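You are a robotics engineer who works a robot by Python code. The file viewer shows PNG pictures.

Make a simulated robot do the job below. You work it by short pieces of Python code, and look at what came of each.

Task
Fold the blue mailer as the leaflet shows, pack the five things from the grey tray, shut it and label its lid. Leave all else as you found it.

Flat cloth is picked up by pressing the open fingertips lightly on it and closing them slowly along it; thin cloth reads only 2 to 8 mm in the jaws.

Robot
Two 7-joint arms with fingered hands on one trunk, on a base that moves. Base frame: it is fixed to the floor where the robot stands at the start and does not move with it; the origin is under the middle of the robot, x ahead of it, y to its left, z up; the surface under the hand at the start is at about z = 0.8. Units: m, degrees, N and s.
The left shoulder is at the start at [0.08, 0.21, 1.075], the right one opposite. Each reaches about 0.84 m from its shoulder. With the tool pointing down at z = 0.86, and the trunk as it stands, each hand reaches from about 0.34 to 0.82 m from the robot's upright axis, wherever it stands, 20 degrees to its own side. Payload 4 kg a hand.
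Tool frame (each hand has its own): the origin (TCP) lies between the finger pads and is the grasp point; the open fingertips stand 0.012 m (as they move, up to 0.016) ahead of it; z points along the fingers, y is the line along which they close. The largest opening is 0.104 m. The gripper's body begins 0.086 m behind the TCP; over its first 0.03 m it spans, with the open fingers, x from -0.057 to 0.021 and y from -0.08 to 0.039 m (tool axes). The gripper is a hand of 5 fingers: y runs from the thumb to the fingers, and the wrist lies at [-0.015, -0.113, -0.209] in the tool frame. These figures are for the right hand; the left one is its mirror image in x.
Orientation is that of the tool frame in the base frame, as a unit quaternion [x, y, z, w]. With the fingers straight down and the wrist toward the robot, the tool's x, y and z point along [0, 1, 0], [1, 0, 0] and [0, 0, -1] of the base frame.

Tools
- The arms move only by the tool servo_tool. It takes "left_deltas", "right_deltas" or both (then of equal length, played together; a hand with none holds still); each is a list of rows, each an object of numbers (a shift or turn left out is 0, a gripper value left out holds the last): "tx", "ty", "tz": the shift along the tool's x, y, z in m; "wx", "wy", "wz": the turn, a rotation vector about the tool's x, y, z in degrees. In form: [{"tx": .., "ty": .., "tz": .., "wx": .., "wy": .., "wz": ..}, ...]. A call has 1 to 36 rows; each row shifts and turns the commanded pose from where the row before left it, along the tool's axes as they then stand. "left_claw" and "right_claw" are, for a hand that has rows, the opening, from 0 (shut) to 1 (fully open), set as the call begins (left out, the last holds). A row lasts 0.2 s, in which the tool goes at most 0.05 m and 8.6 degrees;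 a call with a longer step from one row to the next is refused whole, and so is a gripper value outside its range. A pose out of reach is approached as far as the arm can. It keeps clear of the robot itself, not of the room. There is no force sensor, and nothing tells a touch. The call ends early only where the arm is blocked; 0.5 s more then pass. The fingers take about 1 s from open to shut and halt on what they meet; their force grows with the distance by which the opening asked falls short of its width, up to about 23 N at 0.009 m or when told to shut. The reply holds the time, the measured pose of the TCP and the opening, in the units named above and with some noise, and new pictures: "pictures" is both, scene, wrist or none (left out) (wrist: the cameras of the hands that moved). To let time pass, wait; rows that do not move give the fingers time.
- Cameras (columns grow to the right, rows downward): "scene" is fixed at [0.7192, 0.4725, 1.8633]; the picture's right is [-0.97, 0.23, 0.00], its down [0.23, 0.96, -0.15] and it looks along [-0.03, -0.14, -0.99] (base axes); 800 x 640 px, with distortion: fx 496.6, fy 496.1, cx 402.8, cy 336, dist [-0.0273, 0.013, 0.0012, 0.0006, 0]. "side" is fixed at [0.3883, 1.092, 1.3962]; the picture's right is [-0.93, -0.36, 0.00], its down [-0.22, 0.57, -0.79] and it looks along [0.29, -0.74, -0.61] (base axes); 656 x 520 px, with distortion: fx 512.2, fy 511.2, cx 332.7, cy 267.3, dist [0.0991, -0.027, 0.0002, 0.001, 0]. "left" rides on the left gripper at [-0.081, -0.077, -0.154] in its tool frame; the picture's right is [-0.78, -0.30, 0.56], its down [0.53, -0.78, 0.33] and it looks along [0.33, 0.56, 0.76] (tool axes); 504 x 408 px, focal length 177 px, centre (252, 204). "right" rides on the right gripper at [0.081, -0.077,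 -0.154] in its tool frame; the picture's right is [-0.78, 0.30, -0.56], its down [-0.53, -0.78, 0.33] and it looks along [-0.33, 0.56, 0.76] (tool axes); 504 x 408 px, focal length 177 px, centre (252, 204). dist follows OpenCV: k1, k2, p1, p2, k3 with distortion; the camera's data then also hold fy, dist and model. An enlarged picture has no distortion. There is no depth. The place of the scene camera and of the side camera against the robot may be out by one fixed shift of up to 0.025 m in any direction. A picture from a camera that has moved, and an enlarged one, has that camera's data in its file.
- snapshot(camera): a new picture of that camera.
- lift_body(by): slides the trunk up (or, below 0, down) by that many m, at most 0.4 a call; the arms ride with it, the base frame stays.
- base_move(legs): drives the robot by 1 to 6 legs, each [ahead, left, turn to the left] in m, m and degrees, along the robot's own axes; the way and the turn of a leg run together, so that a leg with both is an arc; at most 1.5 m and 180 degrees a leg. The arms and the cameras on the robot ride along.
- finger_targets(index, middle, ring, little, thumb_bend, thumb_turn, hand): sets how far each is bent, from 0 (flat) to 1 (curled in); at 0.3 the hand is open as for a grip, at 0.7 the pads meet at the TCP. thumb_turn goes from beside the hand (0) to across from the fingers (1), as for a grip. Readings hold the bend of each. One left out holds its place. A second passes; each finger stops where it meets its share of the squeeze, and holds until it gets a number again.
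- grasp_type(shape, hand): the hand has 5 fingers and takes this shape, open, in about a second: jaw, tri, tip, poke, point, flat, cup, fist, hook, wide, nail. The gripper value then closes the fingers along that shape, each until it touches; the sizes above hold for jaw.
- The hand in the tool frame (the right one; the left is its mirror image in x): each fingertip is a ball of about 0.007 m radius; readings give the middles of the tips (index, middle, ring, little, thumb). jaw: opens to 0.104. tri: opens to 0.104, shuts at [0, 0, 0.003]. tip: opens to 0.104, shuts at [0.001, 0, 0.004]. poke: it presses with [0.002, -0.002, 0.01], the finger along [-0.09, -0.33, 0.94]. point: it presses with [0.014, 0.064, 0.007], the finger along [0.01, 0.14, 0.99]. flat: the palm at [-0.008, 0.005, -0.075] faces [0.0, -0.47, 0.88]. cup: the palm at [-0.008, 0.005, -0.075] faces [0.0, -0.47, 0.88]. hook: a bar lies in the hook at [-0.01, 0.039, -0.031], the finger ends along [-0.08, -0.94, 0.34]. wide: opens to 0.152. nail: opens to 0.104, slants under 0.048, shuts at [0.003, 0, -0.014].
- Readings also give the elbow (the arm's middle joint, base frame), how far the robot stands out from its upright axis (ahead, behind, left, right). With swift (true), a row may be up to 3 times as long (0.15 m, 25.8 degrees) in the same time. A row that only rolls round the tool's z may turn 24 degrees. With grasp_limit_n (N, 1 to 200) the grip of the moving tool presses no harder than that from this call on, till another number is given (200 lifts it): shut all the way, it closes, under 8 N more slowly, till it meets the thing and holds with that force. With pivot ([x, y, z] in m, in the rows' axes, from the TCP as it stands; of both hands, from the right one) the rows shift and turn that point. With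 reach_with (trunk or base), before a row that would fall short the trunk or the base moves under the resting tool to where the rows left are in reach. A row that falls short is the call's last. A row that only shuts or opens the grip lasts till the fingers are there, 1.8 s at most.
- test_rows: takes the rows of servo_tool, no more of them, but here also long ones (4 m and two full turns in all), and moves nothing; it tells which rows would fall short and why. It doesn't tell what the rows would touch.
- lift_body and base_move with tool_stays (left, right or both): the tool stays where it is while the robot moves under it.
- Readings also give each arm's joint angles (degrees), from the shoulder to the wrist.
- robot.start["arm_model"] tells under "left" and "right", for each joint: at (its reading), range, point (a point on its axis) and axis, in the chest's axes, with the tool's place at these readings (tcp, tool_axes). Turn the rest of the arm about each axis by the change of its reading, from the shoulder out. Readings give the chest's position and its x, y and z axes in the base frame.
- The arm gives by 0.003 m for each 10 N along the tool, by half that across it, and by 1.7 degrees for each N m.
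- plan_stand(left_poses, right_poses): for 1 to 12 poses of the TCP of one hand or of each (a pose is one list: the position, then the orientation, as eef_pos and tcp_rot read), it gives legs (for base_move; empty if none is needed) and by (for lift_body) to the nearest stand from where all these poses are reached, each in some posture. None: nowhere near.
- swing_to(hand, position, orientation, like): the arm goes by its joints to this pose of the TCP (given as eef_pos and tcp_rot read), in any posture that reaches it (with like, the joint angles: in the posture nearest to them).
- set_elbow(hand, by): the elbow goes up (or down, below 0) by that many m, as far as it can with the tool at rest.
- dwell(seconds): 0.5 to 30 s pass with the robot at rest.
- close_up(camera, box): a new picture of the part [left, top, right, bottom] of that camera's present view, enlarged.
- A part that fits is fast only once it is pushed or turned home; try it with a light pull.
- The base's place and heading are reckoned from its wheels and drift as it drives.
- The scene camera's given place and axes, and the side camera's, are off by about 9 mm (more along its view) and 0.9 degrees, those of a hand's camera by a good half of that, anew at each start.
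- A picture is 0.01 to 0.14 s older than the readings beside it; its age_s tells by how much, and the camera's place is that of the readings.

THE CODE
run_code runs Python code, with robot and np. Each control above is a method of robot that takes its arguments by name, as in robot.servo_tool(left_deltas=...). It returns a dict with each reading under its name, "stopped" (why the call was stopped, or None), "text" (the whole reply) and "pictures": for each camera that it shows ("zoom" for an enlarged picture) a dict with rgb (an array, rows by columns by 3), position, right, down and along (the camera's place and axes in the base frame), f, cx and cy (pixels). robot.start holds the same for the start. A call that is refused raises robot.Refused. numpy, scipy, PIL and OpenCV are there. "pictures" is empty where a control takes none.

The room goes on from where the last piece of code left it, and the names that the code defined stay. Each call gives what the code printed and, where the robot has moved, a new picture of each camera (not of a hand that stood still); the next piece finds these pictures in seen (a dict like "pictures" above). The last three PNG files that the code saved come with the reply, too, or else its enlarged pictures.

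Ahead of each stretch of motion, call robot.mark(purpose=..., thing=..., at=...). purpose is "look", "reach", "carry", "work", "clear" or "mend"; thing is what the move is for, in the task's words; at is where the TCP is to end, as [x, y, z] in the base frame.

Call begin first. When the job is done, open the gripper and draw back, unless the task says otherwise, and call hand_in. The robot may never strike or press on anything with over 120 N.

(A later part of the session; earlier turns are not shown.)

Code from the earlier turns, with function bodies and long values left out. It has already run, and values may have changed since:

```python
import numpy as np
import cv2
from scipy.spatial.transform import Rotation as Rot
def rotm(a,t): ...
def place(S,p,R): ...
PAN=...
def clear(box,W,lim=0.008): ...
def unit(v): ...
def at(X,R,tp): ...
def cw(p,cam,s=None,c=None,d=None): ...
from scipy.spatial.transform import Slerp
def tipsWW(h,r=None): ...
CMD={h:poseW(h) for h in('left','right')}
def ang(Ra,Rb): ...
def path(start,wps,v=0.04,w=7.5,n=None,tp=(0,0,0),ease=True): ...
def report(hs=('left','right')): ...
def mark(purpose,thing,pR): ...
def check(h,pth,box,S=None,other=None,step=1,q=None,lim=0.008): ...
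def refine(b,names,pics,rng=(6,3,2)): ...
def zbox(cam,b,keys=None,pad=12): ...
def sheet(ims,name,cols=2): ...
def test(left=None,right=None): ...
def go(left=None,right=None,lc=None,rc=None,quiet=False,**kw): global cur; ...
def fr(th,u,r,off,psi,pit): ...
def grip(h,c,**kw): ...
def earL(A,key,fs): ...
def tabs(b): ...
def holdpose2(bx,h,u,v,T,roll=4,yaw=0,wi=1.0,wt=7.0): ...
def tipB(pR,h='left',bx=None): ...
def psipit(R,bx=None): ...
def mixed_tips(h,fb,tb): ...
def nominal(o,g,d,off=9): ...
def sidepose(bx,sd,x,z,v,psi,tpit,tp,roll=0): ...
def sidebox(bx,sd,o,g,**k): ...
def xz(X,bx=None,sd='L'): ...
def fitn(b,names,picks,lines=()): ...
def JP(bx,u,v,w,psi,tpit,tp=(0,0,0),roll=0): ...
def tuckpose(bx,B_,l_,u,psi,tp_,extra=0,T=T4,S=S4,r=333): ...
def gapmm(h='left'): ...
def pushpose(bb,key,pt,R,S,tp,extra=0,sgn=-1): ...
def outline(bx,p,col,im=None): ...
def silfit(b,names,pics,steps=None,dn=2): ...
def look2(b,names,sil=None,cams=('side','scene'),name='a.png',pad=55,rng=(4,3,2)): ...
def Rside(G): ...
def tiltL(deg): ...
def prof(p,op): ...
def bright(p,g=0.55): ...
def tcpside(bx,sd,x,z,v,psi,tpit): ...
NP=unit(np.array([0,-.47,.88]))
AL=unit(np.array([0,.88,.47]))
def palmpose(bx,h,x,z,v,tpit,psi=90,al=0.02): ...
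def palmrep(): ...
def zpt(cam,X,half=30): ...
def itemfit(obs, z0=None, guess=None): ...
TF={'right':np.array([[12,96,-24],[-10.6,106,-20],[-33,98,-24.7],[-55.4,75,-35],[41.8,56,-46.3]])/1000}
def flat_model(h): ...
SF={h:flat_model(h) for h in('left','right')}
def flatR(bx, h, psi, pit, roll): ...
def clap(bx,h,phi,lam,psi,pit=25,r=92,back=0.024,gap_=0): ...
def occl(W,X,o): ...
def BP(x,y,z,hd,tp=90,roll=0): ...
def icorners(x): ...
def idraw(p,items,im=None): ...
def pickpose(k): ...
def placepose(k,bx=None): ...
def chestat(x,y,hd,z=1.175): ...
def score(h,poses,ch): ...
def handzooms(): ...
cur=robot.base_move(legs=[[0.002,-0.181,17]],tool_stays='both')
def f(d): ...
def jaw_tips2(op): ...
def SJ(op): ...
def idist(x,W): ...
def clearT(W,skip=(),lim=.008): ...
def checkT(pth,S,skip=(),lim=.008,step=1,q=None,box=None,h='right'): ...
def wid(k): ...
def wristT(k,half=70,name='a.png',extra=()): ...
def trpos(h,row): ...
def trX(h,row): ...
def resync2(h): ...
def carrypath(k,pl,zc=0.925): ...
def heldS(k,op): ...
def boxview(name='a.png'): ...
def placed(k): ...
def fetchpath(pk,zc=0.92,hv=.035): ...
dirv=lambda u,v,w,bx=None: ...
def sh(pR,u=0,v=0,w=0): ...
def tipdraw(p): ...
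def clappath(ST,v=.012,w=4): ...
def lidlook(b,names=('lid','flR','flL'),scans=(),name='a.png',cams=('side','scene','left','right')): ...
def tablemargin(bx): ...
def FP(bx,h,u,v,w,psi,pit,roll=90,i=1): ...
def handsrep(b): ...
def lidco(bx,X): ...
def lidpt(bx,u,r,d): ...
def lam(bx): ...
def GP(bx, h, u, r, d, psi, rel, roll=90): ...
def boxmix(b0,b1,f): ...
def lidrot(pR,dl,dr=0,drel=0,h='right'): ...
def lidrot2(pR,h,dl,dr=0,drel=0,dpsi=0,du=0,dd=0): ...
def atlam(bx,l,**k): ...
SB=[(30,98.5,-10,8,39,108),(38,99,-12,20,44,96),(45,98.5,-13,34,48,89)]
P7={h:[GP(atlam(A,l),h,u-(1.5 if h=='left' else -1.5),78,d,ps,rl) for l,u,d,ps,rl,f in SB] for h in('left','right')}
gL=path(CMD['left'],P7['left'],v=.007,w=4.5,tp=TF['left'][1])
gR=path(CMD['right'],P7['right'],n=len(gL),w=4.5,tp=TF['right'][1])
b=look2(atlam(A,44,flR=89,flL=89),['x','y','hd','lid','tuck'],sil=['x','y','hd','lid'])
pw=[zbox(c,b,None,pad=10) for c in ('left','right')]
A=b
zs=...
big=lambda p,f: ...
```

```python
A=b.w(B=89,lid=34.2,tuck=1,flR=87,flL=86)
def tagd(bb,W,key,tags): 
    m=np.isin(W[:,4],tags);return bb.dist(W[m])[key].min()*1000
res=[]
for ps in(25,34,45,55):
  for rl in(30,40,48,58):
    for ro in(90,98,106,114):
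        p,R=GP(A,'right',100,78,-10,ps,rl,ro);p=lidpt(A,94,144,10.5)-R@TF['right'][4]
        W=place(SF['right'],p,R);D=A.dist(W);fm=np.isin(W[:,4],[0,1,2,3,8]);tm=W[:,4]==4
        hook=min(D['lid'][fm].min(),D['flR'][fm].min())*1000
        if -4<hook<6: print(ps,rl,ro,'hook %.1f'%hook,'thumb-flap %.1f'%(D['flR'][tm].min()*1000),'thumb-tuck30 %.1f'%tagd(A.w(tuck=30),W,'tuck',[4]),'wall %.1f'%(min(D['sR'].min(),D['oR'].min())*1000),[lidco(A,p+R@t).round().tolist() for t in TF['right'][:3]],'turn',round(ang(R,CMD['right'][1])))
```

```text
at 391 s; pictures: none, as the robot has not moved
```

```python
print([lidco(A,X).tolist() for X in tipsWW('right')], lidco(A,CMD['right'][0]+CMD['right'][1]@TF['right'][4]))
for ps in(34,50,65):
  for rl in(35,48,62,75):
    for ro in(90,105,120):
        p,R=GP(A,'right',100,78,-10,ps,rl,ro);p=lidpt(A,94,144,10.5)-R@TF['right'][4]
        W=place(SF['right'],p,R);D=A.dist(W);fm=np.isin(W[:,4],[0,1,2,3,8]);tm=W[:,4]==4
        hook=min(D['lid'][fm].min(),D['flR'][fm].min())*1000
        print(ps,rl,ro,'hook %.1f'%hook,'th-flap %.1f'%(D['flR'][tm].min()*1000),'th-tuck30 %.1f'%tagd(A.w(tuck=30),W,'tuck',[4]),'wall %.1f'%(min(D['sR'].min(),D['oR'].min())*1000),[lidco(A,p+R@t).round().astype(int).tolist() for t in TF['right'][:3]],'turn',round(ang(R,CMD['right'][1])))
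```

```text
[[100.9, 102.4, -8.2], [106.7, 77.1, -5.0], [114.6, 67.0, 15.5], [138.3, 64.4, 39.3], [104.6, 151.8, 11.7]] [ 97.4 151.1  13. ]
34 35 90 hook -8.6 th-flap 4.9 th-tuck30 0.1 wall 10.9 [[82, 93, -6], [85, 69, -3], [97, 56, 14]] turn 7
34 35 105 hook -9.1 th-flap 4.9 th-tuck30 0.1 wall 9.7 [[75, 94, -2], [73, 70, 4], [80, 58, 23]] turn 21
34 35 120 hook -9.5 th-flap 4.9 th-tuck30 0.1 wall 13.7 [[68, 97, 0], [61, 74, 8], [63, 64, 30]] turn 35
34 48 90 hook -8.4 th-flap 4.9 th-tuck30 0.1 wall 13.2 [[88, 90, 4], [95, 67, 11], [108, 59, 30]] turn 12
34 48 105 hook -8.8 th-flap 4.9 th-tuck30 0.1 wall 8.0 [[82, 91, 8], [83, 68, 18], [91, 60, 39]] turn 22
34 48 120 hook -9.4 th-flap 4.9 th-tuck30 0.1 wall 17.6 [[74, 93, 10], [70, 72, 22], [73, 65, 45]] turn 36
34 62 90 hook -8.2 th-flap 4.9 th-tuck30 -1.1 wall 21.7 [[96, 90, 15], [105, 70, 27], [119, 67, 46]] turn 25
34 62 105 hook -8.6 th-flap 4.9 th-tuck30 -0.7 wall 11.6 [[89, 90, 18], [93, 70, 33], [102, 68, 56]] turn 31
34 62 120 hook -9.2 th-flap 4.9 th-tuck30 -0.5 wall 20.6 [[82, 92, 20], [80, 73, 36], [83, 72, 60]] turn 41
34 75 90 hook -7.7 th-flap 4.9 th-tuck30 -7.0 wall 26.4 [[103, 92, 25], [114, 76, 40], [128, 79, 60]] turn 37
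34 75 105 hook -8.4 th-flap 4.9 th-tuck30 -6.8 wall 19.7 [[96, 92, 28], [102, 76, 46], [111, 80, 69]] turn 41
34 75 120 hook -8.8 th-flap 4.9 th-tuck30 -7.3 wall 23.9 [[88, 93, 30], [89, 78, 49], [92, 82, 73]] turn 49
50 35 90 hook -8.6 th-flap 4.6 th-tuck30 0.1 wall 15.5 [[78, 93, -2], [82, 69, 0], [98, 56, 13]] turn 18
50 35 105 hook -9.0 th-flap 4.7 th-tuck30 0.1 wall 8.1 [[72, 94, 4], [72, 70, 10], [84, 58, 27]] turn 21
50 35 120 hook -9.2 th-flap 4.8 th-tuck30 0.1 wall 11.0 [[66, 97, 8], [62, 74, 17], [69, 64, 38]] turn 31
50 48 90 hook -8.4 th-flap 4.9 th-tuck30 0.1 wall 24.8 [[87, 90, 6], [95, 67, 11], [113, 59, 25]] turn 20
50 48 105 hook -8.5 th-flap 4.9 th-tuck30 0.1 wall 9.4 [[81, 91, 11], [85, 68, 21], [99, 60, 39]] turn 21
50 48 120 hook -9.0 th-flap 4.9 th-tuck30 0.1 wall 10.7 [[75, 93, 15], [74, 72, 28], [83, 65, 50]] turn 30
50 62 90 hook -8.0 th-flap 4.9 th-tuck30 -2.1 wall 28.2 [[97, 90, 14], [109, 70, 23], [128, 67, 38]] turn 29
50 62 105 hook -8.4 th-flap 4.9 th-tuck30 -1.6 wall 19.6 [[91, 90, 20], [99, 70, 32], [114, 68, 52]] turn 28
50 62 120 hook -8.8 th-flap 4.9 th-tuck30 -1.3 wall 13.2 [[85, 92, 23], [88, 73, 39], [97, 72, 61]] turn 35
50 75 90 hook -7.3 th-flap 4.9 th-tuck30 -6.8 wall 36.3 [[106, 92, 22], [122, 76, 33], [140, 79, 49]] turn 40
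50 75 105 hook -7.8 th-flap 4.9 th-tuck30 -6.9 wall 25.1 [[100, 92, 27], [112, 76, 43], [126, 80, 62]] turn 39
50 75 120 hook -8.4 th-flap 4.9 th-tuck30 -6.9 wall 20.0 [[94, 93, 31], [100, 78, 49], [109, 82, 71]] turn 43
65 35 90 hook -8.8 th-flap 4.2 th-tuck30 0.1 wall 21.6 [[75, 93, 3], [79, 69, 3], [98, 56, 12]] turn 33
65 35 105 hook -8.8 th-flap 4.3 th-tuck30 0.1 wall 9.5 [[71, 94, 9], [73, 70, 15], [89, 58, 29]] turn 30
65 35 120 hook -8.8 th-flap 4.3 th-tuck30 0.1 wall 8.4 [[67, 97, 15], [65, 74, 26], [77, 64, 43]] turn 34
65 48 90 hook -8.4 th-flap 4.8 th-tuck30 -1.1 wall 29.1 [[86, 90, 8], [95, 67, 11], [116, 59, 20]] turn 33
65 48 105 hook -8.6 th-flap 4.9 th-tuck30 -0.7 wall 19.5 [[82, 91, 14], [88, 68, 22], [106, 60, 37]] turn 29
65 48 120 hook -8.8 th-flap 4.9 th-tuck30 -0.4 wall 9.4 [[77, 93, 20], [79, 72, 32], [94, 65, 51]] turn 31
65 62 90 hook -8.0 th-flap 4.9 th-tuck30 -3.3 wall 35.4 [[98, 90, 13], [112, 70, 19], [134, 67, 28]] turn 39
65 62 105 hook -8.2 th-flap 4.9 th-tuck30 -2.9 wall 24.2 [[94, 90, 20], [105, 70, 30], [124, 68, 45]] turn 34
65 62 120 hook -8.4 th-flap 4.9 th-tuck30 -2.5 wall 18.6 [[88, 92, 25], [95, 73, 40], [110, 72, 59]] turn 34
65 75 90 hook -5.7 th-flap 4.9 th-tuck30 -6.9 wall 41.5 [[109, 92, 18], [127, 76, 26], [149, 79, 35]] turn 47
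65 75 105 hook -7.5 th-flap 4.9 th-tuck30 -6.5 wall 34.5 [[105, 92, 25], [120, 76, 37], [138, 80, 52]] turn 42
65 75 120 hook -8.0 th-flap 4.9 th-tuck30 -6.4 wall 24.4 [[99, 93, 30], [110, 78, 46], [124, 82, 65]] turn 41
at 391 s; pictures: none, as the robot has not moved
```

```python
print(cur['right_bend'],cur['left_bend'],cur['right_shape'])
def tuckpt(bx,u,d,n=0): return bx.pt('tuck',u,291+d,n)
def pushR(bx,hd_,beta,extra_roll=0):
    # left flat hand: palm plane contains the u axis and rises toward the back by beta; fingers headed hd_ to the right within it
    R=flatR(bx,'left',hd_,0,extra_roll);return rotm(unit(dirv(1000,0,0,bx)),np.radians(beta))@R
def edgepose(bx,l,t,u,hd_,beta,back=.032,gap_=0,roll=0):
    bb=atlam(bx,l,tuck=t);R=pushR(bx,hd_,beta,roll);n=R@(NP)
    p,R=at(tuckpt(bb,u,65),R,TF['left'][1]-AL*back+NP*.03)
    for _ in range(14): p=p+n*bb.dist(place(SF['left'],p,R))['tuck'].min()*.9
    return (p-n*gap_/1000,R),bb
for hd_ in(25,40,55):
    print('heading',hd_);q=np.radians([40,20,-30,100,60,-60,-20])
    for l,t,be in((33,0,10),(36,15,22),(36,30,30),(36,55,32),(37,75,32)):
        pR,bb=edgepose(A,l,t,20,hd_,be);print(l,t,np.round(A.B(pR[0]+pR[1]@TF['left'][1])),np.round(A.B(pR[0]+pR[1]@np.array([.015,-.1135,-.209]))),end=' ');q=check('left',[pR],bb,S=SF['left'],q=q,lim=.005)
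```

```text
[0.0, 0.0, 0.02, 0.0, 0.7, 0.0] [0.0, 0.0, 0.0, 0.01, 0.32, 0.0] flat
heading 25
33 0 [ 34. -11. 260.] [ -90. -272.  279.] 0 [ 32   7 -42 124  29 -58 -23]  itip-tuck:0.0 little-tuck:3.3 index-tuck:3.6 ring-tuck:3.9 
36 15 [ 34. -35. 247.] [ -90. -295.  211.] 0 [ 35 -11 -38 121  48 -42 -59]  itip-tuck:0.0 little-tuck:3.3 index-tuck:3.6 ring-tuck:3.9 
36 30 [ 34. -46. 236.] [ -90. -299.  165.] 0 [ 32 -16 -32 114  72 -37 -88]  itip-tuck:0.0 little-tuck:3.3 index-tuck:3.5 ring-tuck:3.8 
36 55 [ 34. -53. 210.] [ -90. -302.  129.] 0 [  31  -19  -29  109   85  -37 -104]  itip-tuck:0.0 index-tuck:3.1 little-tuck:3.2 ring-tuck:3.6 
37 75 [ 34. -51. 186.] [ -90. -300.  106.] 0 [  32  -19  -29  105   91  -38 -112]  itip-tuck:0.0 little-tuck:1.1 index-tuck:4.2 middle-tuck:4.5 ring-tuck:4.9 
heading 40
33 0 [ 41. -16. 262.] [-144. -237.  287.] 0 [ 37  18 -39 116  55 -67 -39]  itip-tuck:0.0 
36 15 [ 41. -40. 248.] [-144. -262.  227.] 0 [ 43   2 -38 115  63 -59 -66]  itip-tuck:0.0 
36 30 [ 41. -52. 236.] [-144. -269.  185.] 0 [ 44  -5 -37 111  74 -57 -87]  itip-tuck:0.0 
36 55 [ 41. -58. 210.] [-144. -273.  151.] 0 [ 45  -9 -35 107  79 -58 -99]  itip-tuck:0.0 
37 75 [ 41. -56. 185.] [-144. -271.  126.] 0 [  45   -9  -35  103   82  -57 -104]  itip-tuck:0.0 little-tuck:4.2 
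heading 55
33 0 [ 46. -21. 258.] [-188. -188.  293.] 0 [ 38  29 -37 103  74 -75 -52]  itip-tuck:0.0 middle-tuck:4.4 
36 15 [ 46. -45. 243.] [-188. -215.  243.] 0 [ 42  17 -38 105  76 -70 -72]  itip-tuck:0.0 middle-tuck:4.1 
36 30 [ 46. -55. 230.] [-188. -224.  206.] 0 [ 44  11 -37 103  81 -68 -88]  itip-tuck:0.0 middle-tuck:3.8 
36 55 [ 46. -61. 202.] [-188. -229.  173.] 0 [ 45   7 -37 100  83 -69 -97]  itip-tuck:0.0 middle-tuck:2.9 ring-tuck:4.5 
37 75 [ 46. -59. 178.] [-188. -227.  149.] 0 [  45    5  -36   96   84  -68 -102]  itip-tuck:0.0 middle-tuck:0.0 little-tuck:1.7 ring-tuck:2.7
at 391 s; pictures: none, as the robot has not moved
```

```python
def edgepose(bx,l,t,u,hd_,beta,back=.034,gap_=0,roll=8):
    bb=atlam(bx,l,tuck=t);R=pushR(bx,hd_,beta,roll);n=R@(NP)
    p,R=at(tuckpt(bb,u,65),R,TF['left'][1]-AL*back+NP*.03)
    for _ in range(14): p=p+n*bb.dist(place(SF['left'],p,R))['tuck'].min()*.9
    return (p-n*gap_/1000,R),bb
def facepose(bx,l,t,u,d,hd_,beta,gap_=0,roll=8):
    bb=atlam(bx,l,tuck=t);R=pushR(bx,hd_,beta,roll);n=bb.frames()['tuck'][0][:,2]
    p,R=at(tuckpt(bb,u,d,-30),R,TF['left'][1])
    for _ in range(14): p=p+n*bb.dist(place(SF['left'],p,R))['tuck'].min()*.9
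    return (p-n*gap_/1000,R),bb
def wedgepose(bx,l,gap_=0,u=94,r=90,psi=70,rel=15):
    bb=atlam(bx,l);p,R=GP(bb,'right',u,r,95,psi,rel);n=bb.frames()['lid'][0][:,2]
    for _ in range(14): p=p-n*bb.dist(place(SF['right'],p,R))['flR'].min()*.9
    return (p+n*gap_/1000,R),bb
def toppose(bx,l,gap_=0,u=70,r=60,psi=68,rel=20):
    bb=atlam(bx,l);p,R=GP(bb,'right',u,r,-35,psi,rel);n=bb.frames()['lid'][0][:,2]
    for _ in range(14): p=p+n*bb.dist(place(SF['right'],p,R))['lid'].min()*.9
    return (p-n*gap_/1000,R),bb
def hgap(pL,pR_): 
    a,c=place(SF['left'],*pL),place(SF['right'],*pR_);return round((np.linalg.norm(a[:,None,:3]-c[None,:,:3],axis=2)-a[:,None,3]-c[None,:,3]).min()*1000)
wg,bw=wedgepose(A,34);print([lidco(bw,wg[0]+wg[1]@t).round().tolist() for t in TF['right']]);qr=check('right',[wg],bw.w(tuck=95),S=SF['right'],lim=.015)
q=np.radians([40,20,-30,100,60,-60,-20])
L2=[edgepose(A,33,0,58,40,8),edgepose(A,36,15,58,40,14),edgepose(A,36,30,56,40,19),edgepose(A,36,48,52,40,22),facepose(A,36,66,66,41,40,22),facepose(A,37,85,62,42,38,16),
    facepose(A,48,94,55,43,34,6),facepose(A,58,99,50,43,30,-4),facepose(A,66,101,48,41,28,-10),facepose(A,72,100,46,35,28,-14)]
for i,(pR,bb) in enumerate(L2):
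    print(round(lam(bb)),bb.a['tuck'],np.round(A.B(pR[0]+pR[1]@TF['left'][1])),'T',np.round(A.B(tuckpt(bb,0,65)))[1:],hgap(pR,wg if i<6 else toppose(A,lam(bb))[0]),end=' ');q=check('left',[pR],bb,S=SF['left'],q=q,lim=.008)
for l in(36,50,66,80,92):
    pR,bb=toppose(A,l);print(l,np.round(A.B(pR[0]+pR[1]@TF['right'][1])),end=' ');qr=check('right',[pR],bb.w(tuck=90),S=SF['right'],q=qr,lim=.008)
```

```text
[[98.0, 115.0, 72.0], [94.0, 90.0, 69.0], [108.0, 71.0, 74.0], [136.0, 56.0, 86.0], [132.0, 155.0, 84.0]]
0 [ -21   15   47   89   66 -105  -23]  middle-flR:0.0 itip-flR:2.0 index-flR:2.5 ring-flR:4.9 ring-sR:8.1 ring-iR:9.6 ring-oR:10.3 
33 0 [ 79. -13. 256.] T [-38. 249.] 94 0 [ 32  19 -41 115  52 -66 -26]  little-tuck:0.0 ring-tuck:0.2 itip-tuck:1.1 middle-tuck:3.8 index-tuck:5.7 
36 15 [ 79. -35. 241.] T [-60. 231.] 79 0 [ 37   7 -42 117  54 -62 -42]  little-tuck:0.0 ring-tuck:0.1 itip-tuck:0.8 middle-tuck:3.8 index-tuck:5.9 
36 30 [ 77. -45. 229.] T [-68. 216.] 68 0 [ 39   0 -41 116  59 -59 -56]  itip-tuck:0.0 little-tuck:0.2 ring-tuck:0.3 middle-tuck:4.0 index-tuck:5.8 
36 48 [ 73. -51. 212.] T [-74. 197.] 56 0 [ 41  -5 -39 113  64 -58 -68]  itip-tuck:0.0 little-tuck:1.3 ring-tuck:1.3 middle-tuck:5.1 index-tuck:6.4 
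36 66 [ 66. -52. 197.] T [-73. 176.] 51 0 [ 42  -7 -37 111  66 -60 -73]  little-tuck:0.0 itip-tuck:5.1 ring-tuck:5.6 middle-tuck:7.1 
37 85 [ 62. -55. 180.] T [-66. 154.] 47 0 [ 42  -9 -37 113  61 -62 -66]  little-tuck:0.0 ring-tuck:2.9 middle-tuck:7.3 
48 94 [ 55. -69. 144.] T [-72. 118.] 62 0 [ 42 -15 -35 117  51 -65 -58]  ring-tuck:0.0 little-tuck:2.8 middle-tuck:5.3 
58 99 [ 50. -75. 115.] T [-72.  89.] 64 0 [ 41 -17 -36 120  40 -68 -45]  ring-tuck:0.0 middle-tuck:3.8 
66 101 [ 48. -76.  94.] T [-71.  68.] 63 0 [ 40 -16 -38 120  34 -71 -38]  ring-tuck:0.0 middle-tuck:2.4 
72 100 [ 46. -77.  84.] T [-71.  53.] 60 0 [ 40 -13 -39 120  32 -74 -32]  ring-tuck:0.0 middle-tuck:2.0 ring-F:2.4 little-F:4.1 middle-F:5.4 
36 [ 70.  61. 135.] 0 [ -16   31   42   78   54 -101  -20]  thumb-lid:0.0 thumb-flR:0.8 little-flR:1.7 little-lid:2.3 ring-lid:5.4 ring-flR:6.3 
50 [ 70.  46. 130.] 0 [-18  24  42  81  60 -94 -35]  thumb-lid:0.0 thumb-flR:0.8 little-flR:1.7 little-lid:2.3 ring-lid:5.4 ring-flR:6.3 
66 [ 70.  31. 119.] 0 [-20  18  42  79  66 -86 -56]  thumb-lid:0.0 thumb-flR:0.8 little-flR:1.7 little-lid:2.3 ring-lid:5.4 ring-flR:6.3 little-sR:7.6 
80 [ 70.  21. 107.] 0 [-20  16  42  75  72 -82 -76]  thumb-lid:0.0 thumb-flR:0.8 little-sR:1.1 little-flR:1.7 little-lid:2.3 little-oR:2.6 little-iR:3.0 
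92 [70. 15. 95.] 0 [-19  16  42  68  77 -81 -94]  thumb-sR:-8.2 thumb-oR:-7.8 thumb-iR:-5.4 little-sR:-5.0 little-oR:-3.4 thumb-eFR:-3.0 little-iR:-2.6
at 391 s; pictures: none, as the robot has not moved
```

```python
e0,bb0=edgepose(A,33,0,58,40,8,roll=4);eh=edgepose(A,33,0,58,40,8,gap_=24,roll=4)[0]
c0=CMD['left'];sl=Slerp([0,1],Rot.from_matrix([c0[1],e0[1]]));tip=TF['left'][1]
w1=sh(c0,-24,0,4);w2=at(A.W(-135,28,205),sl(.35).as_matrix(),tip);w3=at(A.W(-85,5,275),sl(.8).as_matrix(),tip);w4=at(A.W(20,-8,286),sl(1).as_matrix(),tip)
pL_=path(c0,[w1,w2,w3,w4,eh,e0],v=[.015,.035,.04,.04,.03,.012],w=8,tp=tip);print(len(pL_),ang(c0[1],e0[1]))
check('left',pL_,atlam(A,33),S=SF['left'],lim=.016)
print([clear(atlam(A,22),place(SF['left'],*p),.004) for p in pL_])
print(test(pL_,None))
```

```text
17 71.10149834455707
0 [ 49  22 -36  89  80 -74   5]  itip-lid:-6.6 itip-flL:-6.5 middle-lid:-4.5 middle-flL:-4.3 index-flL:-3.2 index-lid:-1.5 thumb-lid:4.4 
1 [ 50  24 -36  87  82 -76   4]  itip-flL:3.3 itip-lid:3.8 middle-flL:7.9 middle-lid:9.0 index-flL:10.6 thumb-lid:11.8 index-lid:12.2 
2 [ 51  25 -36  87  82 -77  -1]  itip-flL:8.8 itip-lid:9.4 middle-flL:15.5 index-flL:15.9 
3 [ 52  27 -36  89  82 -78  -6]  itip-flL:15.6 itip-lid:15.8 
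4 [ 52  29 -36  90  82 -78 -10]   
5 [ 53  31 -36  92  82 -79 -15]   
6 [ 53  32 -36  94  82 -79 -19]   
7 [ 53  33 -37  97  81 -78 -23]   
8 [ 53  34 -38 101  80 -77 -26]   
9 [ 53  33 -40 104  77 -75 -29]   
10 [ 51  32 -42 109  72 -72 -29]   
11 [ 47  30 -46 113  66 -69 -28]   
12 [ 44  29 -49 116  59 -66 -24]   
13 [ 40  28 -51 118  52 -64 -19]   
14 [ 40  26 -52 117  51 -63 -20]   
15 [ 41  24 -53 117  51 -62 -23]  itip-tuck:7.7 ring-tuck:9.9 little-tuck:10.8 index-tuck:11.8 middle-tuck:12.0 
16 [ 42  23 -54 116  51 -61 -24]  itip-tuck:0.5 ring-tuck:2.5 little-tuck:3.8 middle-tuck:4.7 index-tuck:4.8 
['itip-flL:-7.7 middle-flL:-7.2 index-flL:-4.6 middle-lid:3.0', 'itip-flL:0.1', '', '', '', '', '', 'itip-tuck:0.7', 'middle-tuck:3.7', 'middle-tuck:3.7', 'little-tuck:2.8', '', '', '', 'little-tuck:2.1 ring-tuck:2.9', 'ring-tuck:-4.7 little-tuck:0.9 middle-tuck:2.1', 'ring-tuck:-2.9 little-tuck:2.8 middle-tuck:3.9']
every row is in reach
True
at 391 s; pictures: scene, side
```

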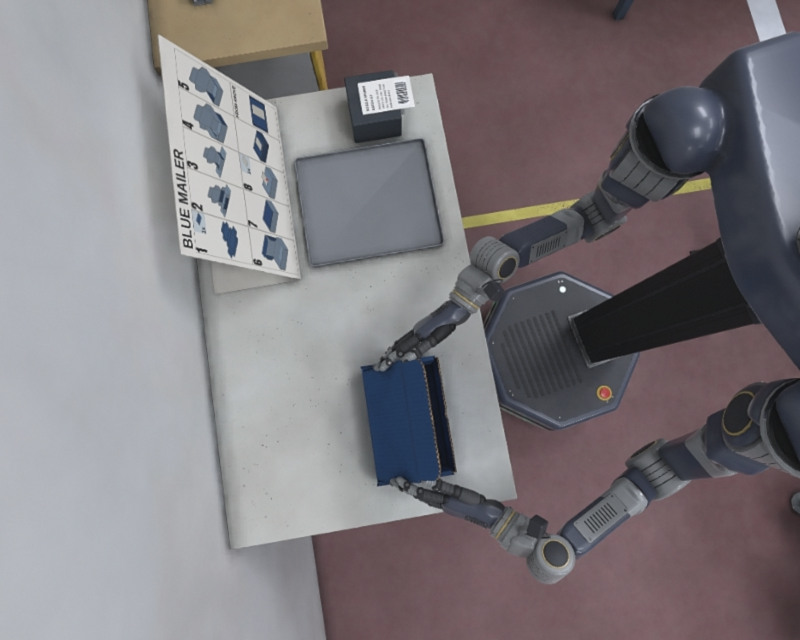

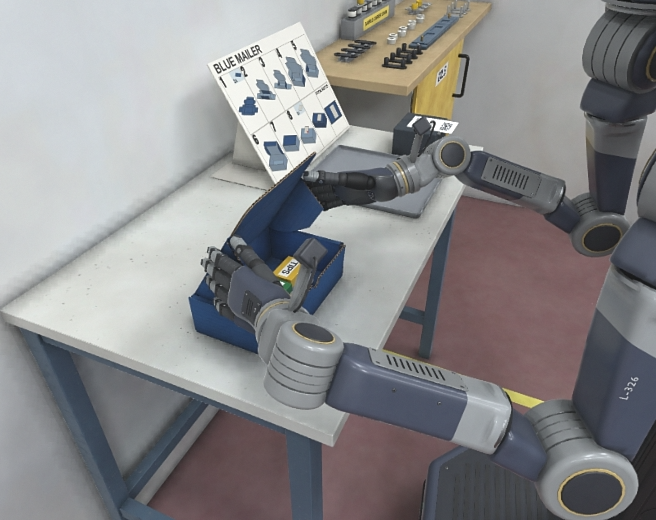

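```python
handsrep(A);report()
pics=[zbox(c,A,None,pad=70) for c in ('side','scene')]
sheet([p['rgb'] for p in pics],'a.png')
sheet([A.draw(p) for p in pics],'b.png')
pl=cw(robot.snapshot(camera='left')['pictures']['left'],'left');pr=cw(robot.snapshot(camera='right')['pictures']['right'],'right')
sheet([pl['rgb'],pr['rgb']],'c.png')
print(len(pL_))
```

```text
left [[-100, 26, 163], [-105, 38, 143], [-113, 28, 121], [-133, 4, 104], [-101, -18, 192]] defl [-5.8, -5.1, 0.4, -1.6, -0.7] index-flL:-8.0 itip-flL:-8.0 itip-lid:-7.8 middle-flL:-7.5 middle-lid:-7.4 index-lid:-7.0 ring-flL:-0.6
right [[101, 27, 163], [107, 38, 140], [115, 27, 120], [138, 8, 105], [105, -17, 193]] defl [-2.2, -0.8, 5.2, -3.4, -0.5] itip-lid:-7.0 itip-flR:-6.7 index-flR:-4.9 middle-flR:-4.6 middle-lid:-4.4 index-lid:-3.4 thumb-tuck:3.0
left tcp [0.6464 0.5852 0.9335] off mm [-1.8  1.   2.8] deg 1.0 open 0.0957 q [ 49  20 -37  91  79 -73   6] elbow [0.27 0.72 0.89]
right tcp [0.6371 0.4396 0.9327] off mm [ 0.5 -5.6  2. ] deg 1.4 open 0.0001 q [-38  -5  29 114  38 -43  36] elbow [0.23 0.19 0.88]
17
at 391 s; pictures: a.png, b.png, c.png
```

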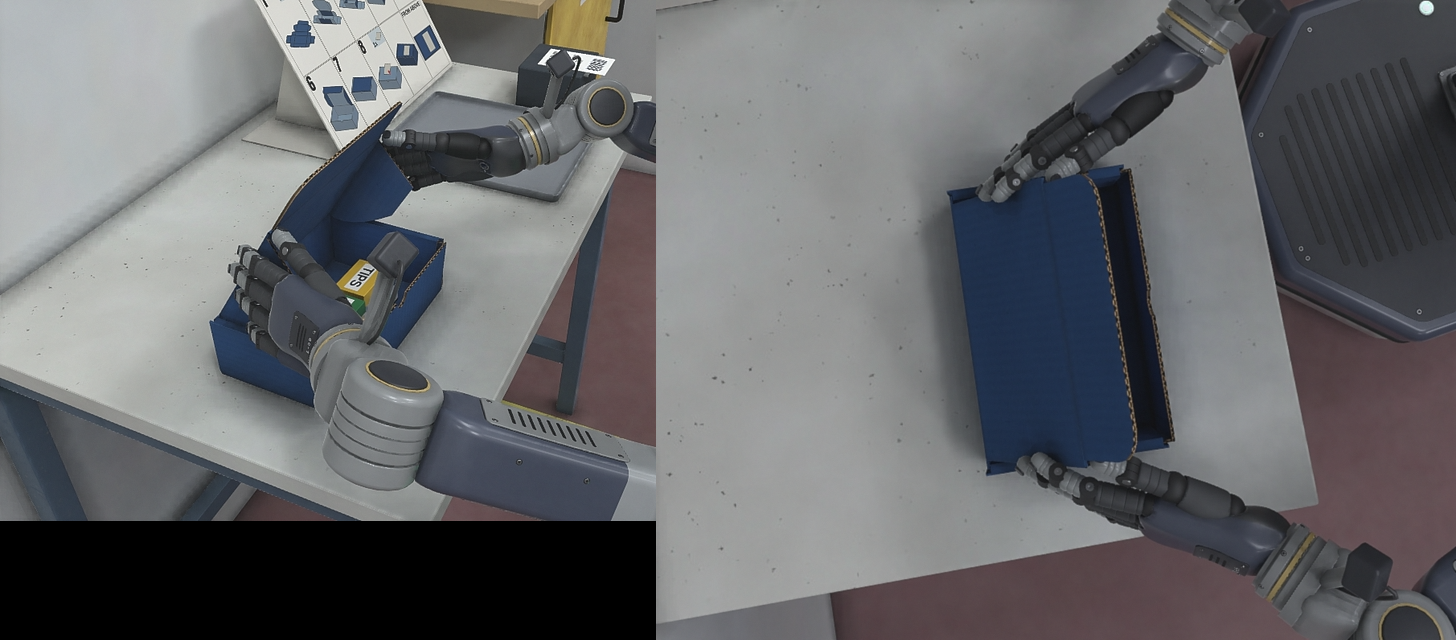

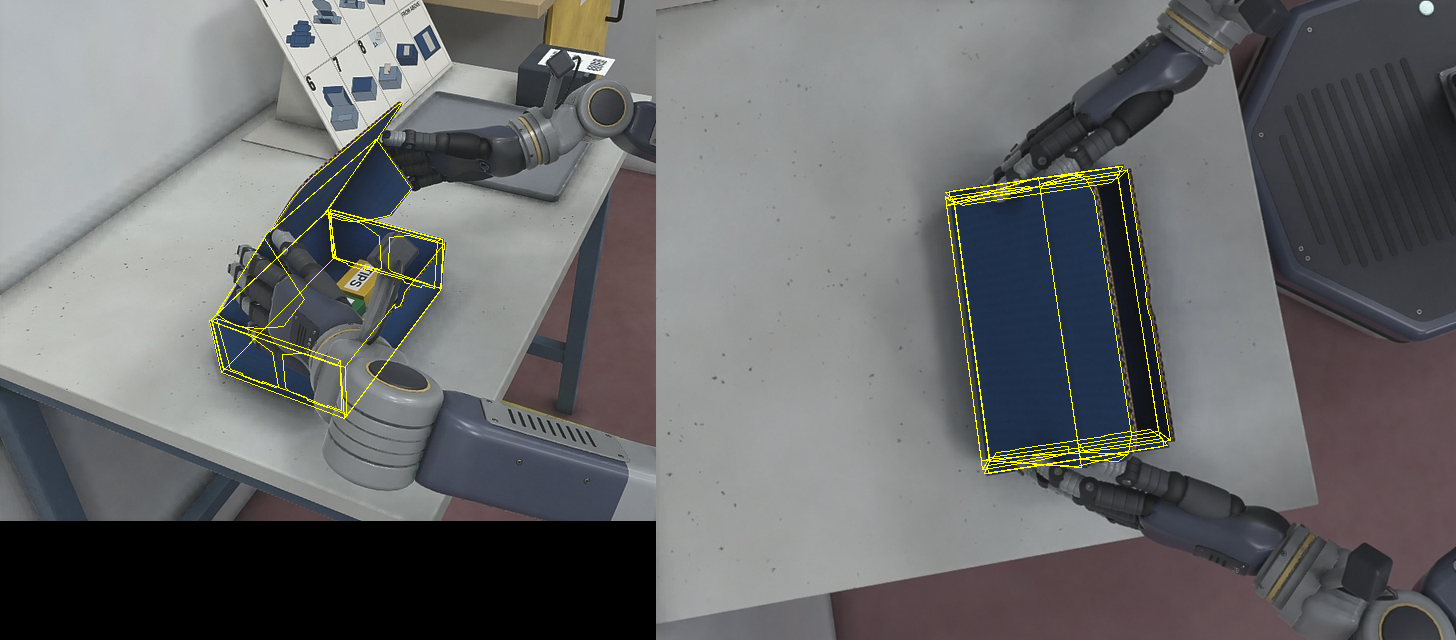

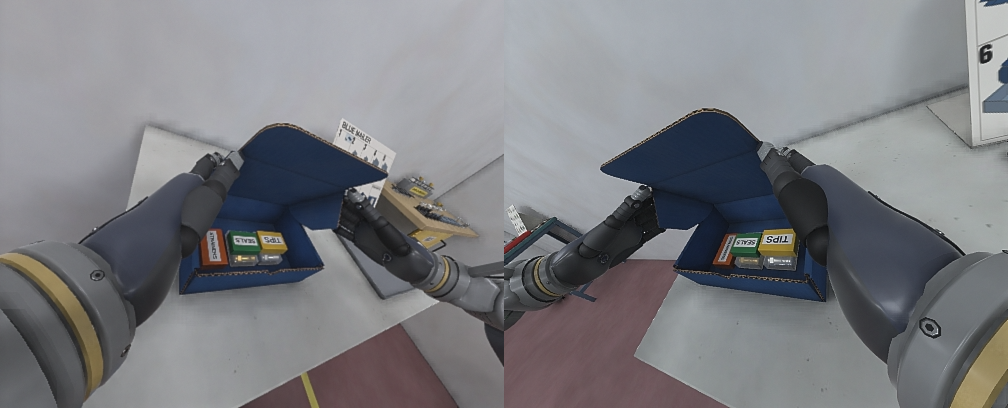

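```python
for i,pR in enumerate(pL_):
    T=[np.round(A.B(pR[0]+pR[1]@t)).astype(int).tolist() for t in TF['left']]
    print(i,T)
print('at 33');check('left',pL_,atlam(A,33),SF['left'],lim=.006)
print('at 25');check('left',pL_,atlam(A,25),SF['left'],lim=.006);
print(A.B(e0[0]),A.B(eh[0]))
```

```text
0 [[-101, 27, 159], [-107, 38, 137], [-120, 30, 118], [-138, 7, 101], [-107, -16, 192]]
1 [[-115, 26, 162], [-121, 38, 140], [-134, 30, 121], [-152, 7, 103], [-120, -16, 195]]
2 [[-120, 23, 170], [-128, 36, 150], [-142, 30, 131], [-162, 9, 114], [-124, -21, 201]]
3 [[-123, 19, 190], [-132, 33, 172], [-149, 30, 155], [-171, 11, 137], [-126, -29, 217]]
4 [[-125, 13, 212], [-135, 30, 196], [-153, 28, 180], [-177, 11, 164], [-126, -36, 235]]
5 [[-122, 8, 229], [-134, 26, 216], [-153, 26, 202], [-179, 11, 186], [-124, -44, 248]]
6 [[-114, 1, 247], [-126, 21, 236], [-147, 22, 224], [-175, 10, 210], [-115, -52, 261]]
7 [[-101, -6, 263], [-113, 15, 255], [-135, 18, 246], [-164, 8, 233], [-102, -60, 273]]
8 [[-84, -13, 274], [-96, 8, 270], [-119, 13, 263], [-150, 5, 253], [-87, -67, 280]]
9 [[-63, -19, 279], [-75, 3, 277], [-98, 9, 273], [-130, 2, 265], [-67, -74, 282]]
10 [[-25, -25, 283], [-36, -2, 283], [-59, 4, 280], [-92, -1, 274], [-30, -79, 282]]
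11 [[18, -29, 284], [7, -7, 286], [-16, 1, 285], [-49, -4, 280], [11, -83, 280]]
12 [[53, -33, 283], [43, -11, 285], [20, -3, 285], [-13, -8, 281], [47, -87, 278]]
13 [[84, -37, 279], [74, -15, 282], [51, -7, 282], [18, -12, 278], [78, -91, 275]]
14 [[90, -37, 273], [79, -15, 276], [56, -7, 276], [23, -12, 272], [83, -91, 269]]
15 [[90, -37, 261], [80, -14, 264], [57, -7, 264], [23, -11, 260], [83, -91, 257]]
16 [[90, -35, 254], [80, -13, 256], [57, -5, 256], [23, -10, 252], [83, -89, 249]]
at 33
0 [ 49  22 -36  89  80 -74   5]  itip-lid:-6.6 itip-flL:-6.5 middle-lid:-4.5 middle-flL:-4.3 index-flL:-3.2 index-lid:-1.5 thumb-lid:4.4 
1 [ 50  24 -36  87  82 -76   4]  itip-flL:3.3 itip-lid:3.8 
2 [ 51  25 -36  87  82 -77  -1]   
3 [ 52  27 -36  89  82 -78  -6]   
4 [ 52  29 -36  90  82 -78 -10]   
5 [ 53  31 -36  92  82 -79 -15]   
6 [ 53  32 -36  94  82 -79 -19]   
7 [ 53  33 -37  97  81 -78 -23]   
8 [ 53  34 -38 101  80 -77 -26]   
9 [ 53  33 -40 104  77 -75 -29]   
10 [ 51  32 -42 109  72 -72 -29]   
11 [ 47  30 -46 113  66 -69 -28]   
12 [ 44  29 -49 116  59 -66 -24]   
13 [ 40  28 -51 118  52 -64 -19]   
14 [ 40  26 -52 117  51 -63 -20]   
15 [ 41  24 -53 117  51 -62 -23]   
16 [ 42  23 -54 116  51 -61 -24]  itip-tuck:0.5 ring-tuck:2.5 little-tuck:3.8 middle-tuck:4.7 index-tuck:4.8 
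at 25
0 [ 49  22 -36  89  80 -74   5]  itip-flL:-7.7 middle-flL:-7.0 index-flL:-4.2 middle-lid:-0.7 itip-lid:-0.1 ring-flL:5.1 
1 [ 50  24 -36  87  82 -76   4]  itip-flL:0.4 itip-lid:4.2 
2 [ 51  25 -36  87  82 -77  -1]  itip-flL:5.7 
3 [ 52  27 -36  89  82 -78  -6]   
4 [ 52  29 -36  90  82 -78 -10]   
5 [ 53  31 -36  92  82 -79 -15]   
6 [ 53  32 -36  94  82 -79 -19]   
7 [ 53  33 -37  97  81 -78 -23]  itip-tuck:2.0 
8 [ 53  34 -38 101  80 -77 -26]  itip-tuck:4.6 
9 [ 53  33 -40 104  77 -75 -29]   
10 [ 51  32 -42 109  72 -72 -29]   
11 [ 47  30 -46 113  66 -69 -28]   
12 [ 44  29 -49 116  59 -66 -24]   
13 [ 40  28 -51 118  52 -64 -19]   
14 [ 40  26 -52 117  51 -63 -20]  little-tuck:1.9 
15 [ 41  24 -53 117  51 -62 -23]  little-tuck:-7.4 ring-tuck:-5.9 middle-tuck:-5.5 
16 [ 42  23 -54 116  51 -61 -24]  ring-tuck:-7.5 little-tuck:-7.2 middle-tuck:-6.8 
[ 37.2153 -77.0735 180.1674] [ 35.9615 -79.306  204.0305]
at 391 s; pictures: none, as the robot has not moved
```

```python
lift=[0,0,0,0,2,4,7,9,10,9,7,5,4,3]
p1=[sh(pR,w=l) for pR,l in zip(pL_[:14],lift)]+[sh(eh,w=4)]
check('left',p1,atlam(A,24),SF['left'],lim=.005)
mark('reach','tuck of the blue mailer',e0)
go(left=p1)
A=look2(A,['x','y','hd','lid'],sil=['lid']);print(A.x,A.y,A.hd,lam(A));handsrep(A)
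```

```text
0 [ 49  22 -36  89  80 -74   5]  itip-flL:-7.7 middle-flL:-7.1 index-flL:-4.4 middle-lid:0.5 itip-lid:1.6 
1 [ 50  24 -36  87  82 -76   4]  itip-flL:0.3 
2 [ 51  25 -36  87  82 -77  -1]   
3 [ 52  27 -36  89  82 -78  -6]   
4 [ 52  30 -36  90  82 -78 -10]   
5 [ 53  32 -36  92  82 -79 -14]   
6 [ 53  33 -36  95  82 -79 -18]   
7 [ 53  35 -37  98  81 -78 -21]   
8 [ 53  35 -38 101  80 -77 -25]   
9 [ 53  35 -39 104  78 -76 -28]   
10 [ 50  33 -42 109  73 -72 -28]   
11 [ 47  31 -46 113  66 -69 -27]   
12 [ 44  30 -49 116  59 -66 -23]   
13 [ 40  28 -51 118  53 -64 -19]   
14 [ 40  28 -52 118  52 -64 -18]   
left tcp [0.6276 0.4819 1.0084] off mm [-0.   2.6  0.6] deg 0.2 open 0.0 q [ 37  27 -48 118  51 -65 -19] elbow [0.31 0.73 0.9 ]
x 0.7061 y 0.5105 hd -4.41 F=86.9 B=89.0 lid=34.2 tuck=1.0 eFR=90.0 eBR=90.0 flR=87.0 oR=90.0 sR=90.0 iR=90.0 eFL=90.0 eBL=90.0 flL=86.0 oL=90.0 sL=90.0 iL=90.0 | n [511, 192] unsure: []
0.7060564396826501 0.5104713002411443 -4.406757376249736 33.192726913215665
left [[87, -34, 280], [77, -11, 279], [54, -5, 284], [20, -9, 282], [79, -87, 279]] defl [2.6, 6.0, 1.0, -1.6, -1.1] 
right [[94, 28, 159], [100, 40, 137], [112, 30, 118], [133, 11, 102], [99, -14, 191]] defl [-1.1, -0.2, 1.3, -3.4, -0.5] index-flR:-8.1 index-lid:-8.0 itip-flR:-8.0 itip-lid:-8.0 middle-flR:-7.7 middle-lid:-7.5 ring-flR:-1.4
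at 395 s; pictures: scene, right, left, side, a.png
```

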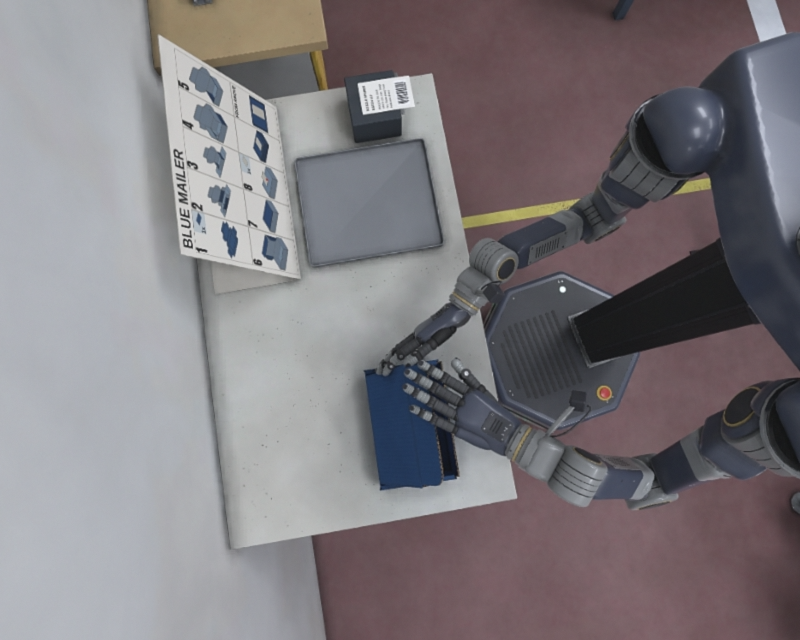

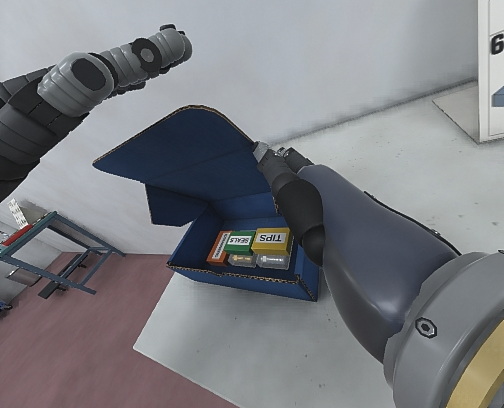

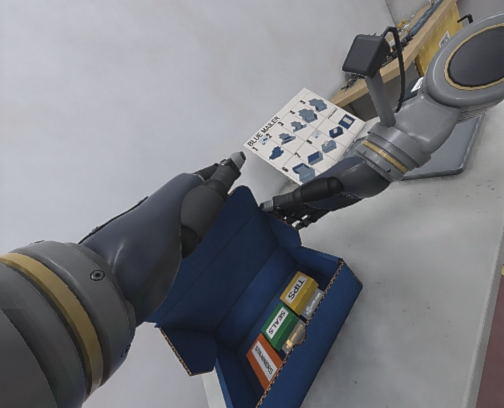

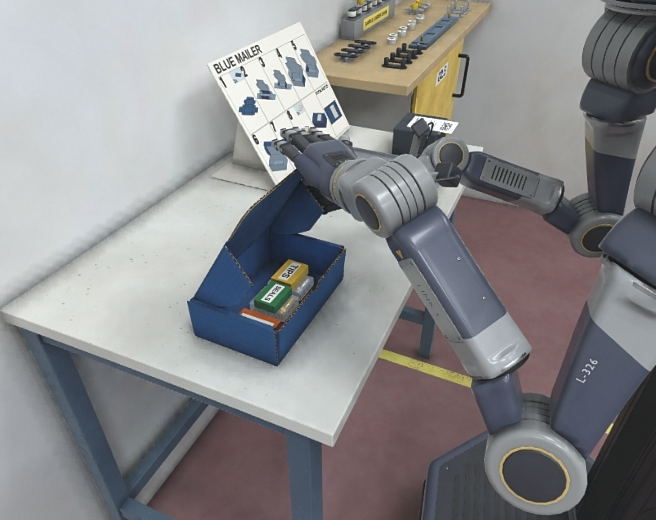

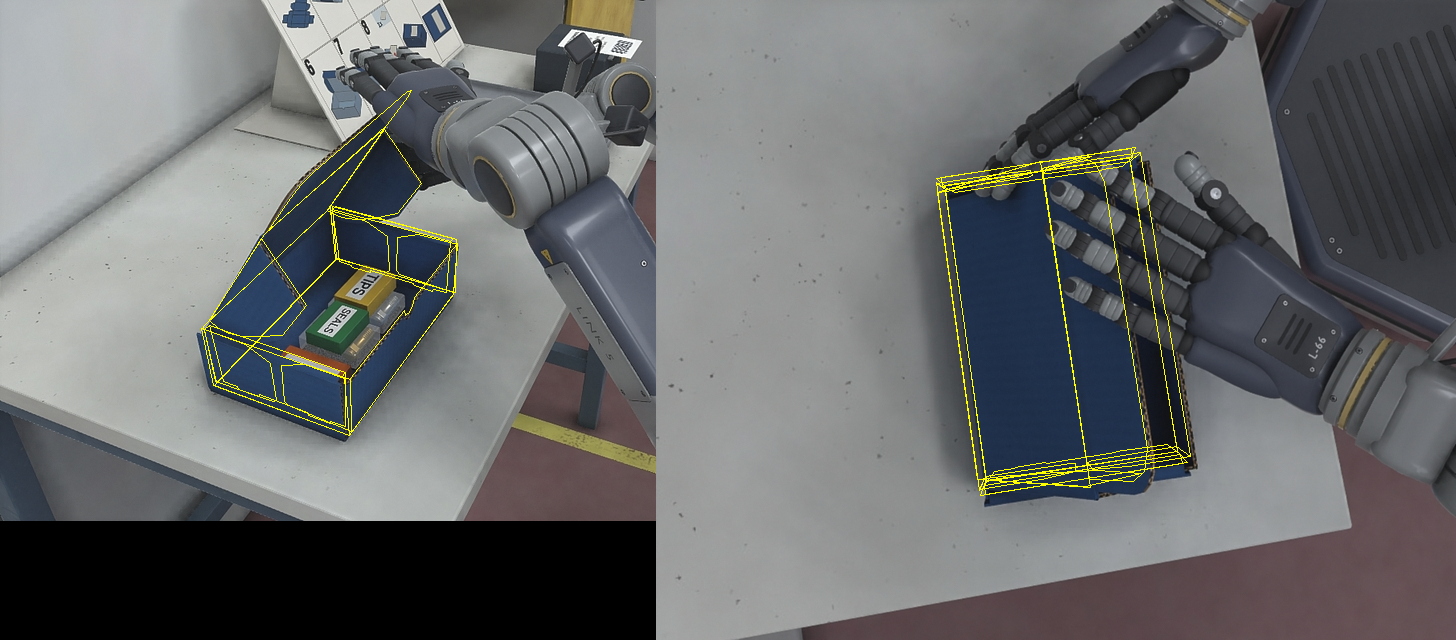

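```python
b=A.w();b.y+=.010
b=look2(b,['x','y','hd','lid'],sil=['x','y','hd','lid'],rng=(6,4,3,2));print(b.x,b.y,b.hd,lam(b));handsrep(b)
print(cur['left_finger bends'] if 'left_finger bends' in cur else [k for k in cur])
```

```text
x 0.7048 y 0.5179 hd -4.76 F=86.9 B=89.0 lid=33.9 tuck=1.0 eFR=90.0 eBR=90.0 flR=87.0 oR=90.0 sR=90.0 iR=90.0 eFL=90.0 eBL=90.0 flL=86.0 oL=90.0 sL=90.0 iL=90.0 | n [585, 400] unsure: []
0.7047635257619608 0.5178577916274679 -4.762265837188882 32.88560987043391
left [[94, -32, 280], [84, -9, 279], [62, -3, 284], [27, -7, 282], [87, -85, 279]] defl [2.6, 6.0, 1.0, -1.6, -1.1] 
right [[102, 31, 159], [107, 42, 137], [119, 33, 118], [140, 14, 102], [107, -11, 191]] defl [-1.1, -0.2, 1.3, -3.4, -0.5] itip-lid:-4.4 itip-flR:-4.2 index-flR:-3.4 middle-lid:-2.4 middle-flR:-2.3 index-lid:-2.1 thumb-lid:0.6
['stopped', 'text', 't', 'left_eef_pos', 'left_tcp_rot', 'left_opening', 'left_shape', 'left_bend', 'left_fingertips', 'left_joint angles', 'left_elbow', 'right_eef_pos', 'right_tcp_rot', 'right_opening', 'right_shape', 'right_bend', 'right_fingertips', 'right_joint angles', 'right_elbow', "left joints allow a turn about the tool's z of", 'trunk travel left (down, up)', 'robot x, y, heading', 'stands out', 'chest position', 'chest axes', 'pictures']
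at 395 s; pictures: a.png
```

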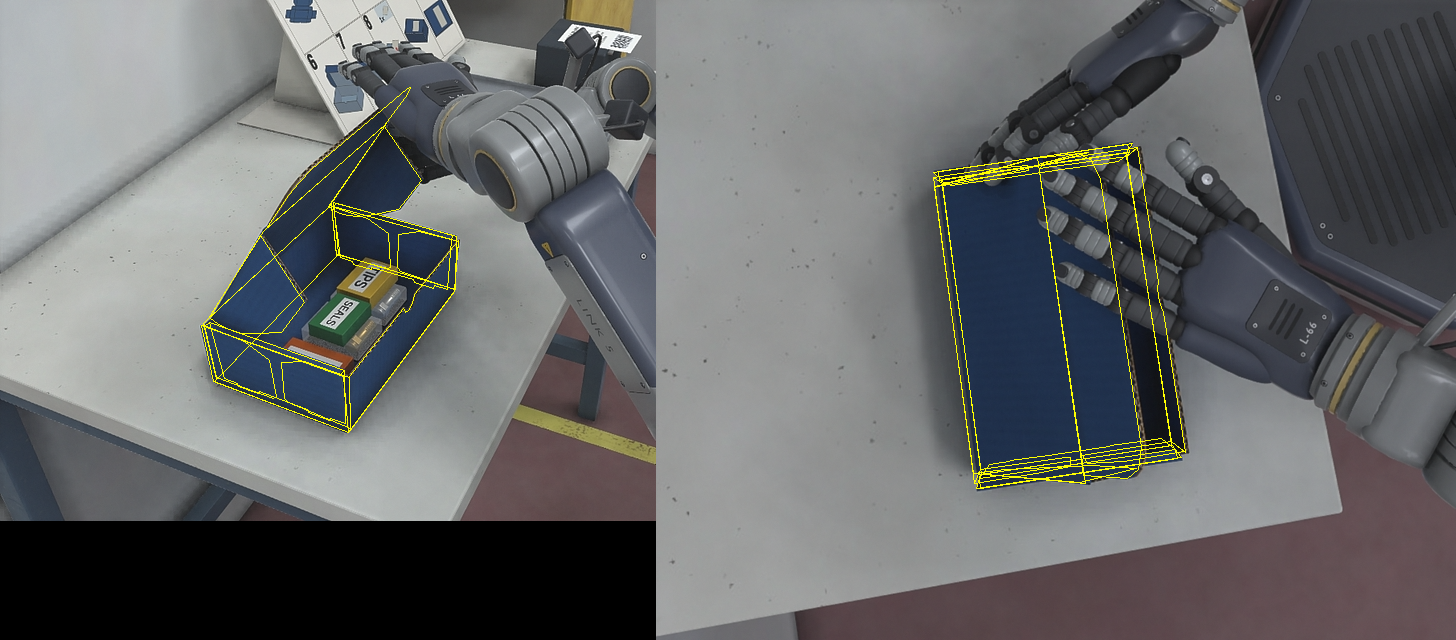

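```python
A=b
print(cur['left_bend'],cur['right_bend']);print(PAN['flR'][3],PAN['tuck'][3])
e0,_=edgepose(A,33,0,58,40,8,roll=4)
wp,bb=wedgepose(A,34)
def tipsB(h,pR,b=None): return [np.round((b or A).B(pR[0]+pR[1]@t)).astype(int).tolist() for t in TF[h]]
print(tipsB('left',e0));print(tipsB('right',wp),[lidco(bb,wp[0]+wp[1]@t).tolist() for t in TF['right']]);print(clear(bb,place(SF['right'],*wp),.02))
r0=CMD['right'];print(tipsB('right',r0))
ra=sh(r0,u=22,v=0);rb=sh(wp,u=30,w=0,v=-3);
mid=(0.5*(ra[0]+rb[0])+dirv(8,0,0),Slerp([0,1],Rot.from_matrix([ra[1],rb[1]]))(.5).as_matrix())
pR1=path(r0,[ra,mid,rb,sh(wp,u=0,v=-1.5,w=-1)],v=[.012,.03,.03,.014],tp=TF['right'][1])
for p in pR1: print(tipsB('right',p))
check('right',pR1,A,SF['right'],lim=.008);print([hgap(e0,p) for p in pR1])
```

```text
[0.01, 0.01, 0.01, 0.01, 0.32, 0.0] [0.01, 0.0, 0.0, 0.0, 0.32, 0.0]
[(105, 148), (116, 150), (127, 156), (138, 166), (150, 182), (167, 210), (167, 262), (105, 285)] [(-100, 291), (100, 291), (100, 337), (94, 350), (81, 356), (-81, 356), (-94, 350), (-100, 337)]
[[90, -35, 254], [80, -13, 256], [57, -5, 256], [23, -10, 252], [83, -89, 249]]
[[98, -48, 127], [94, -32, 108], [108, -25, 90], [136, -26, 71], [132, -80, 154]] [[97.8, 114.6, 72.0], [94.0, 90.0, 69.4], [108.0, 70.8, 74.0], [135.7, 55.6, 85.9], [132.4, 155.2, 83.6]]
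middle-flR:0.0 itip-flR:2.0 index-flR:2.5 ring-flR:4.9 ring-sR:8.1 ring-iR:9.6 ring-oR:10.3
[[101, 31, 158], [107, 42, 137], [120, 35, 118], [137, 12, 100], [106, -11, 192]]
[[109, 32, 158], [115, 43, 137], [128, 35, 118], [145, 13, 100], [114, -11, 192]]
[[121, 32, 158], [127, 43, 137], [140, 35, 118], [158, 12, 100], [127, -11, 192]]
[[124, 27, 157], [130, 39, 136], [144, 33, 117], [163, 12, 99], [133, -15, 190]]
[[128, 16, 152], [132, 29, 131], [146, 26, 112], [168, 8, 93], [142, -26, 183]]
[[131, 2, 145], [133, 16, 125], [148, 15, 106], [172, 1, 87], [150, -39, 176]]
[[133, -14, 139], [133, 1, 119], [148, 3, 100], [174, -8, 81], [157, -53, 169]]
[[132, -34, 133], [131, -19, 113], [146, -15, 94], [173, -22, 75], [161, -71, 161]]
[[129, -49, 128], [126, -33, 109], [140, -27, 90], [168, -30, 71], [163, -83, 155]]
[[122, -51, 127], [118, -35, 108], [132, -28, 89], [159, -30, 70], [156, -83, 154]]
[[107, -50, 126], [103, -35, 107], [117, -28, 89], [145, -29, 70], [141, -83, 153]]
[[98, -49, 126], [94, -33, 107], [108, -26, 89], [136, -28, 70], [132, -81, 153]]
0 [-38  -4  30 113  40 -45  34]  itip-lid:1.2 itip-flR:1.4 middle-flR:3.7 thumb-lid:3.7 middle-lid:4.2 index-flR:4.8 thumb-flR:5.2 
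1 [-37  -5  31 114  43 -46  32]   
2 [-35  -5  35 112  53 -52  21]   
3 [-32  -3  40 109  64 -62   8]   
4 [-29   0  44 105  69 -73  -2]   
5 [-26   3  47 101  71 -85  -9]   
6 [-23   6  48  97  72 -95 -16]   
7 [ -19   11   47   93   70 -105  -21]   
8 [ -17   12   44   91   69 -106  -23]  middle-flR:7.5 
9 [ -18   12   42   91   69 -103  -22]  middle-flR:4.9 ring-sR:7.1 itip-flR:7.9 
10 [ -19   11   40   91   69 -101  -21]  middle-flR:3.6 itip-flR:5.9 index-flR:6.1 ring-sR:7.1 
[54, 60, 65, 73, 83, 94, 103, 107, 104, 96, 92]
at 395 s; pictures: none, as the robot has not moved
```

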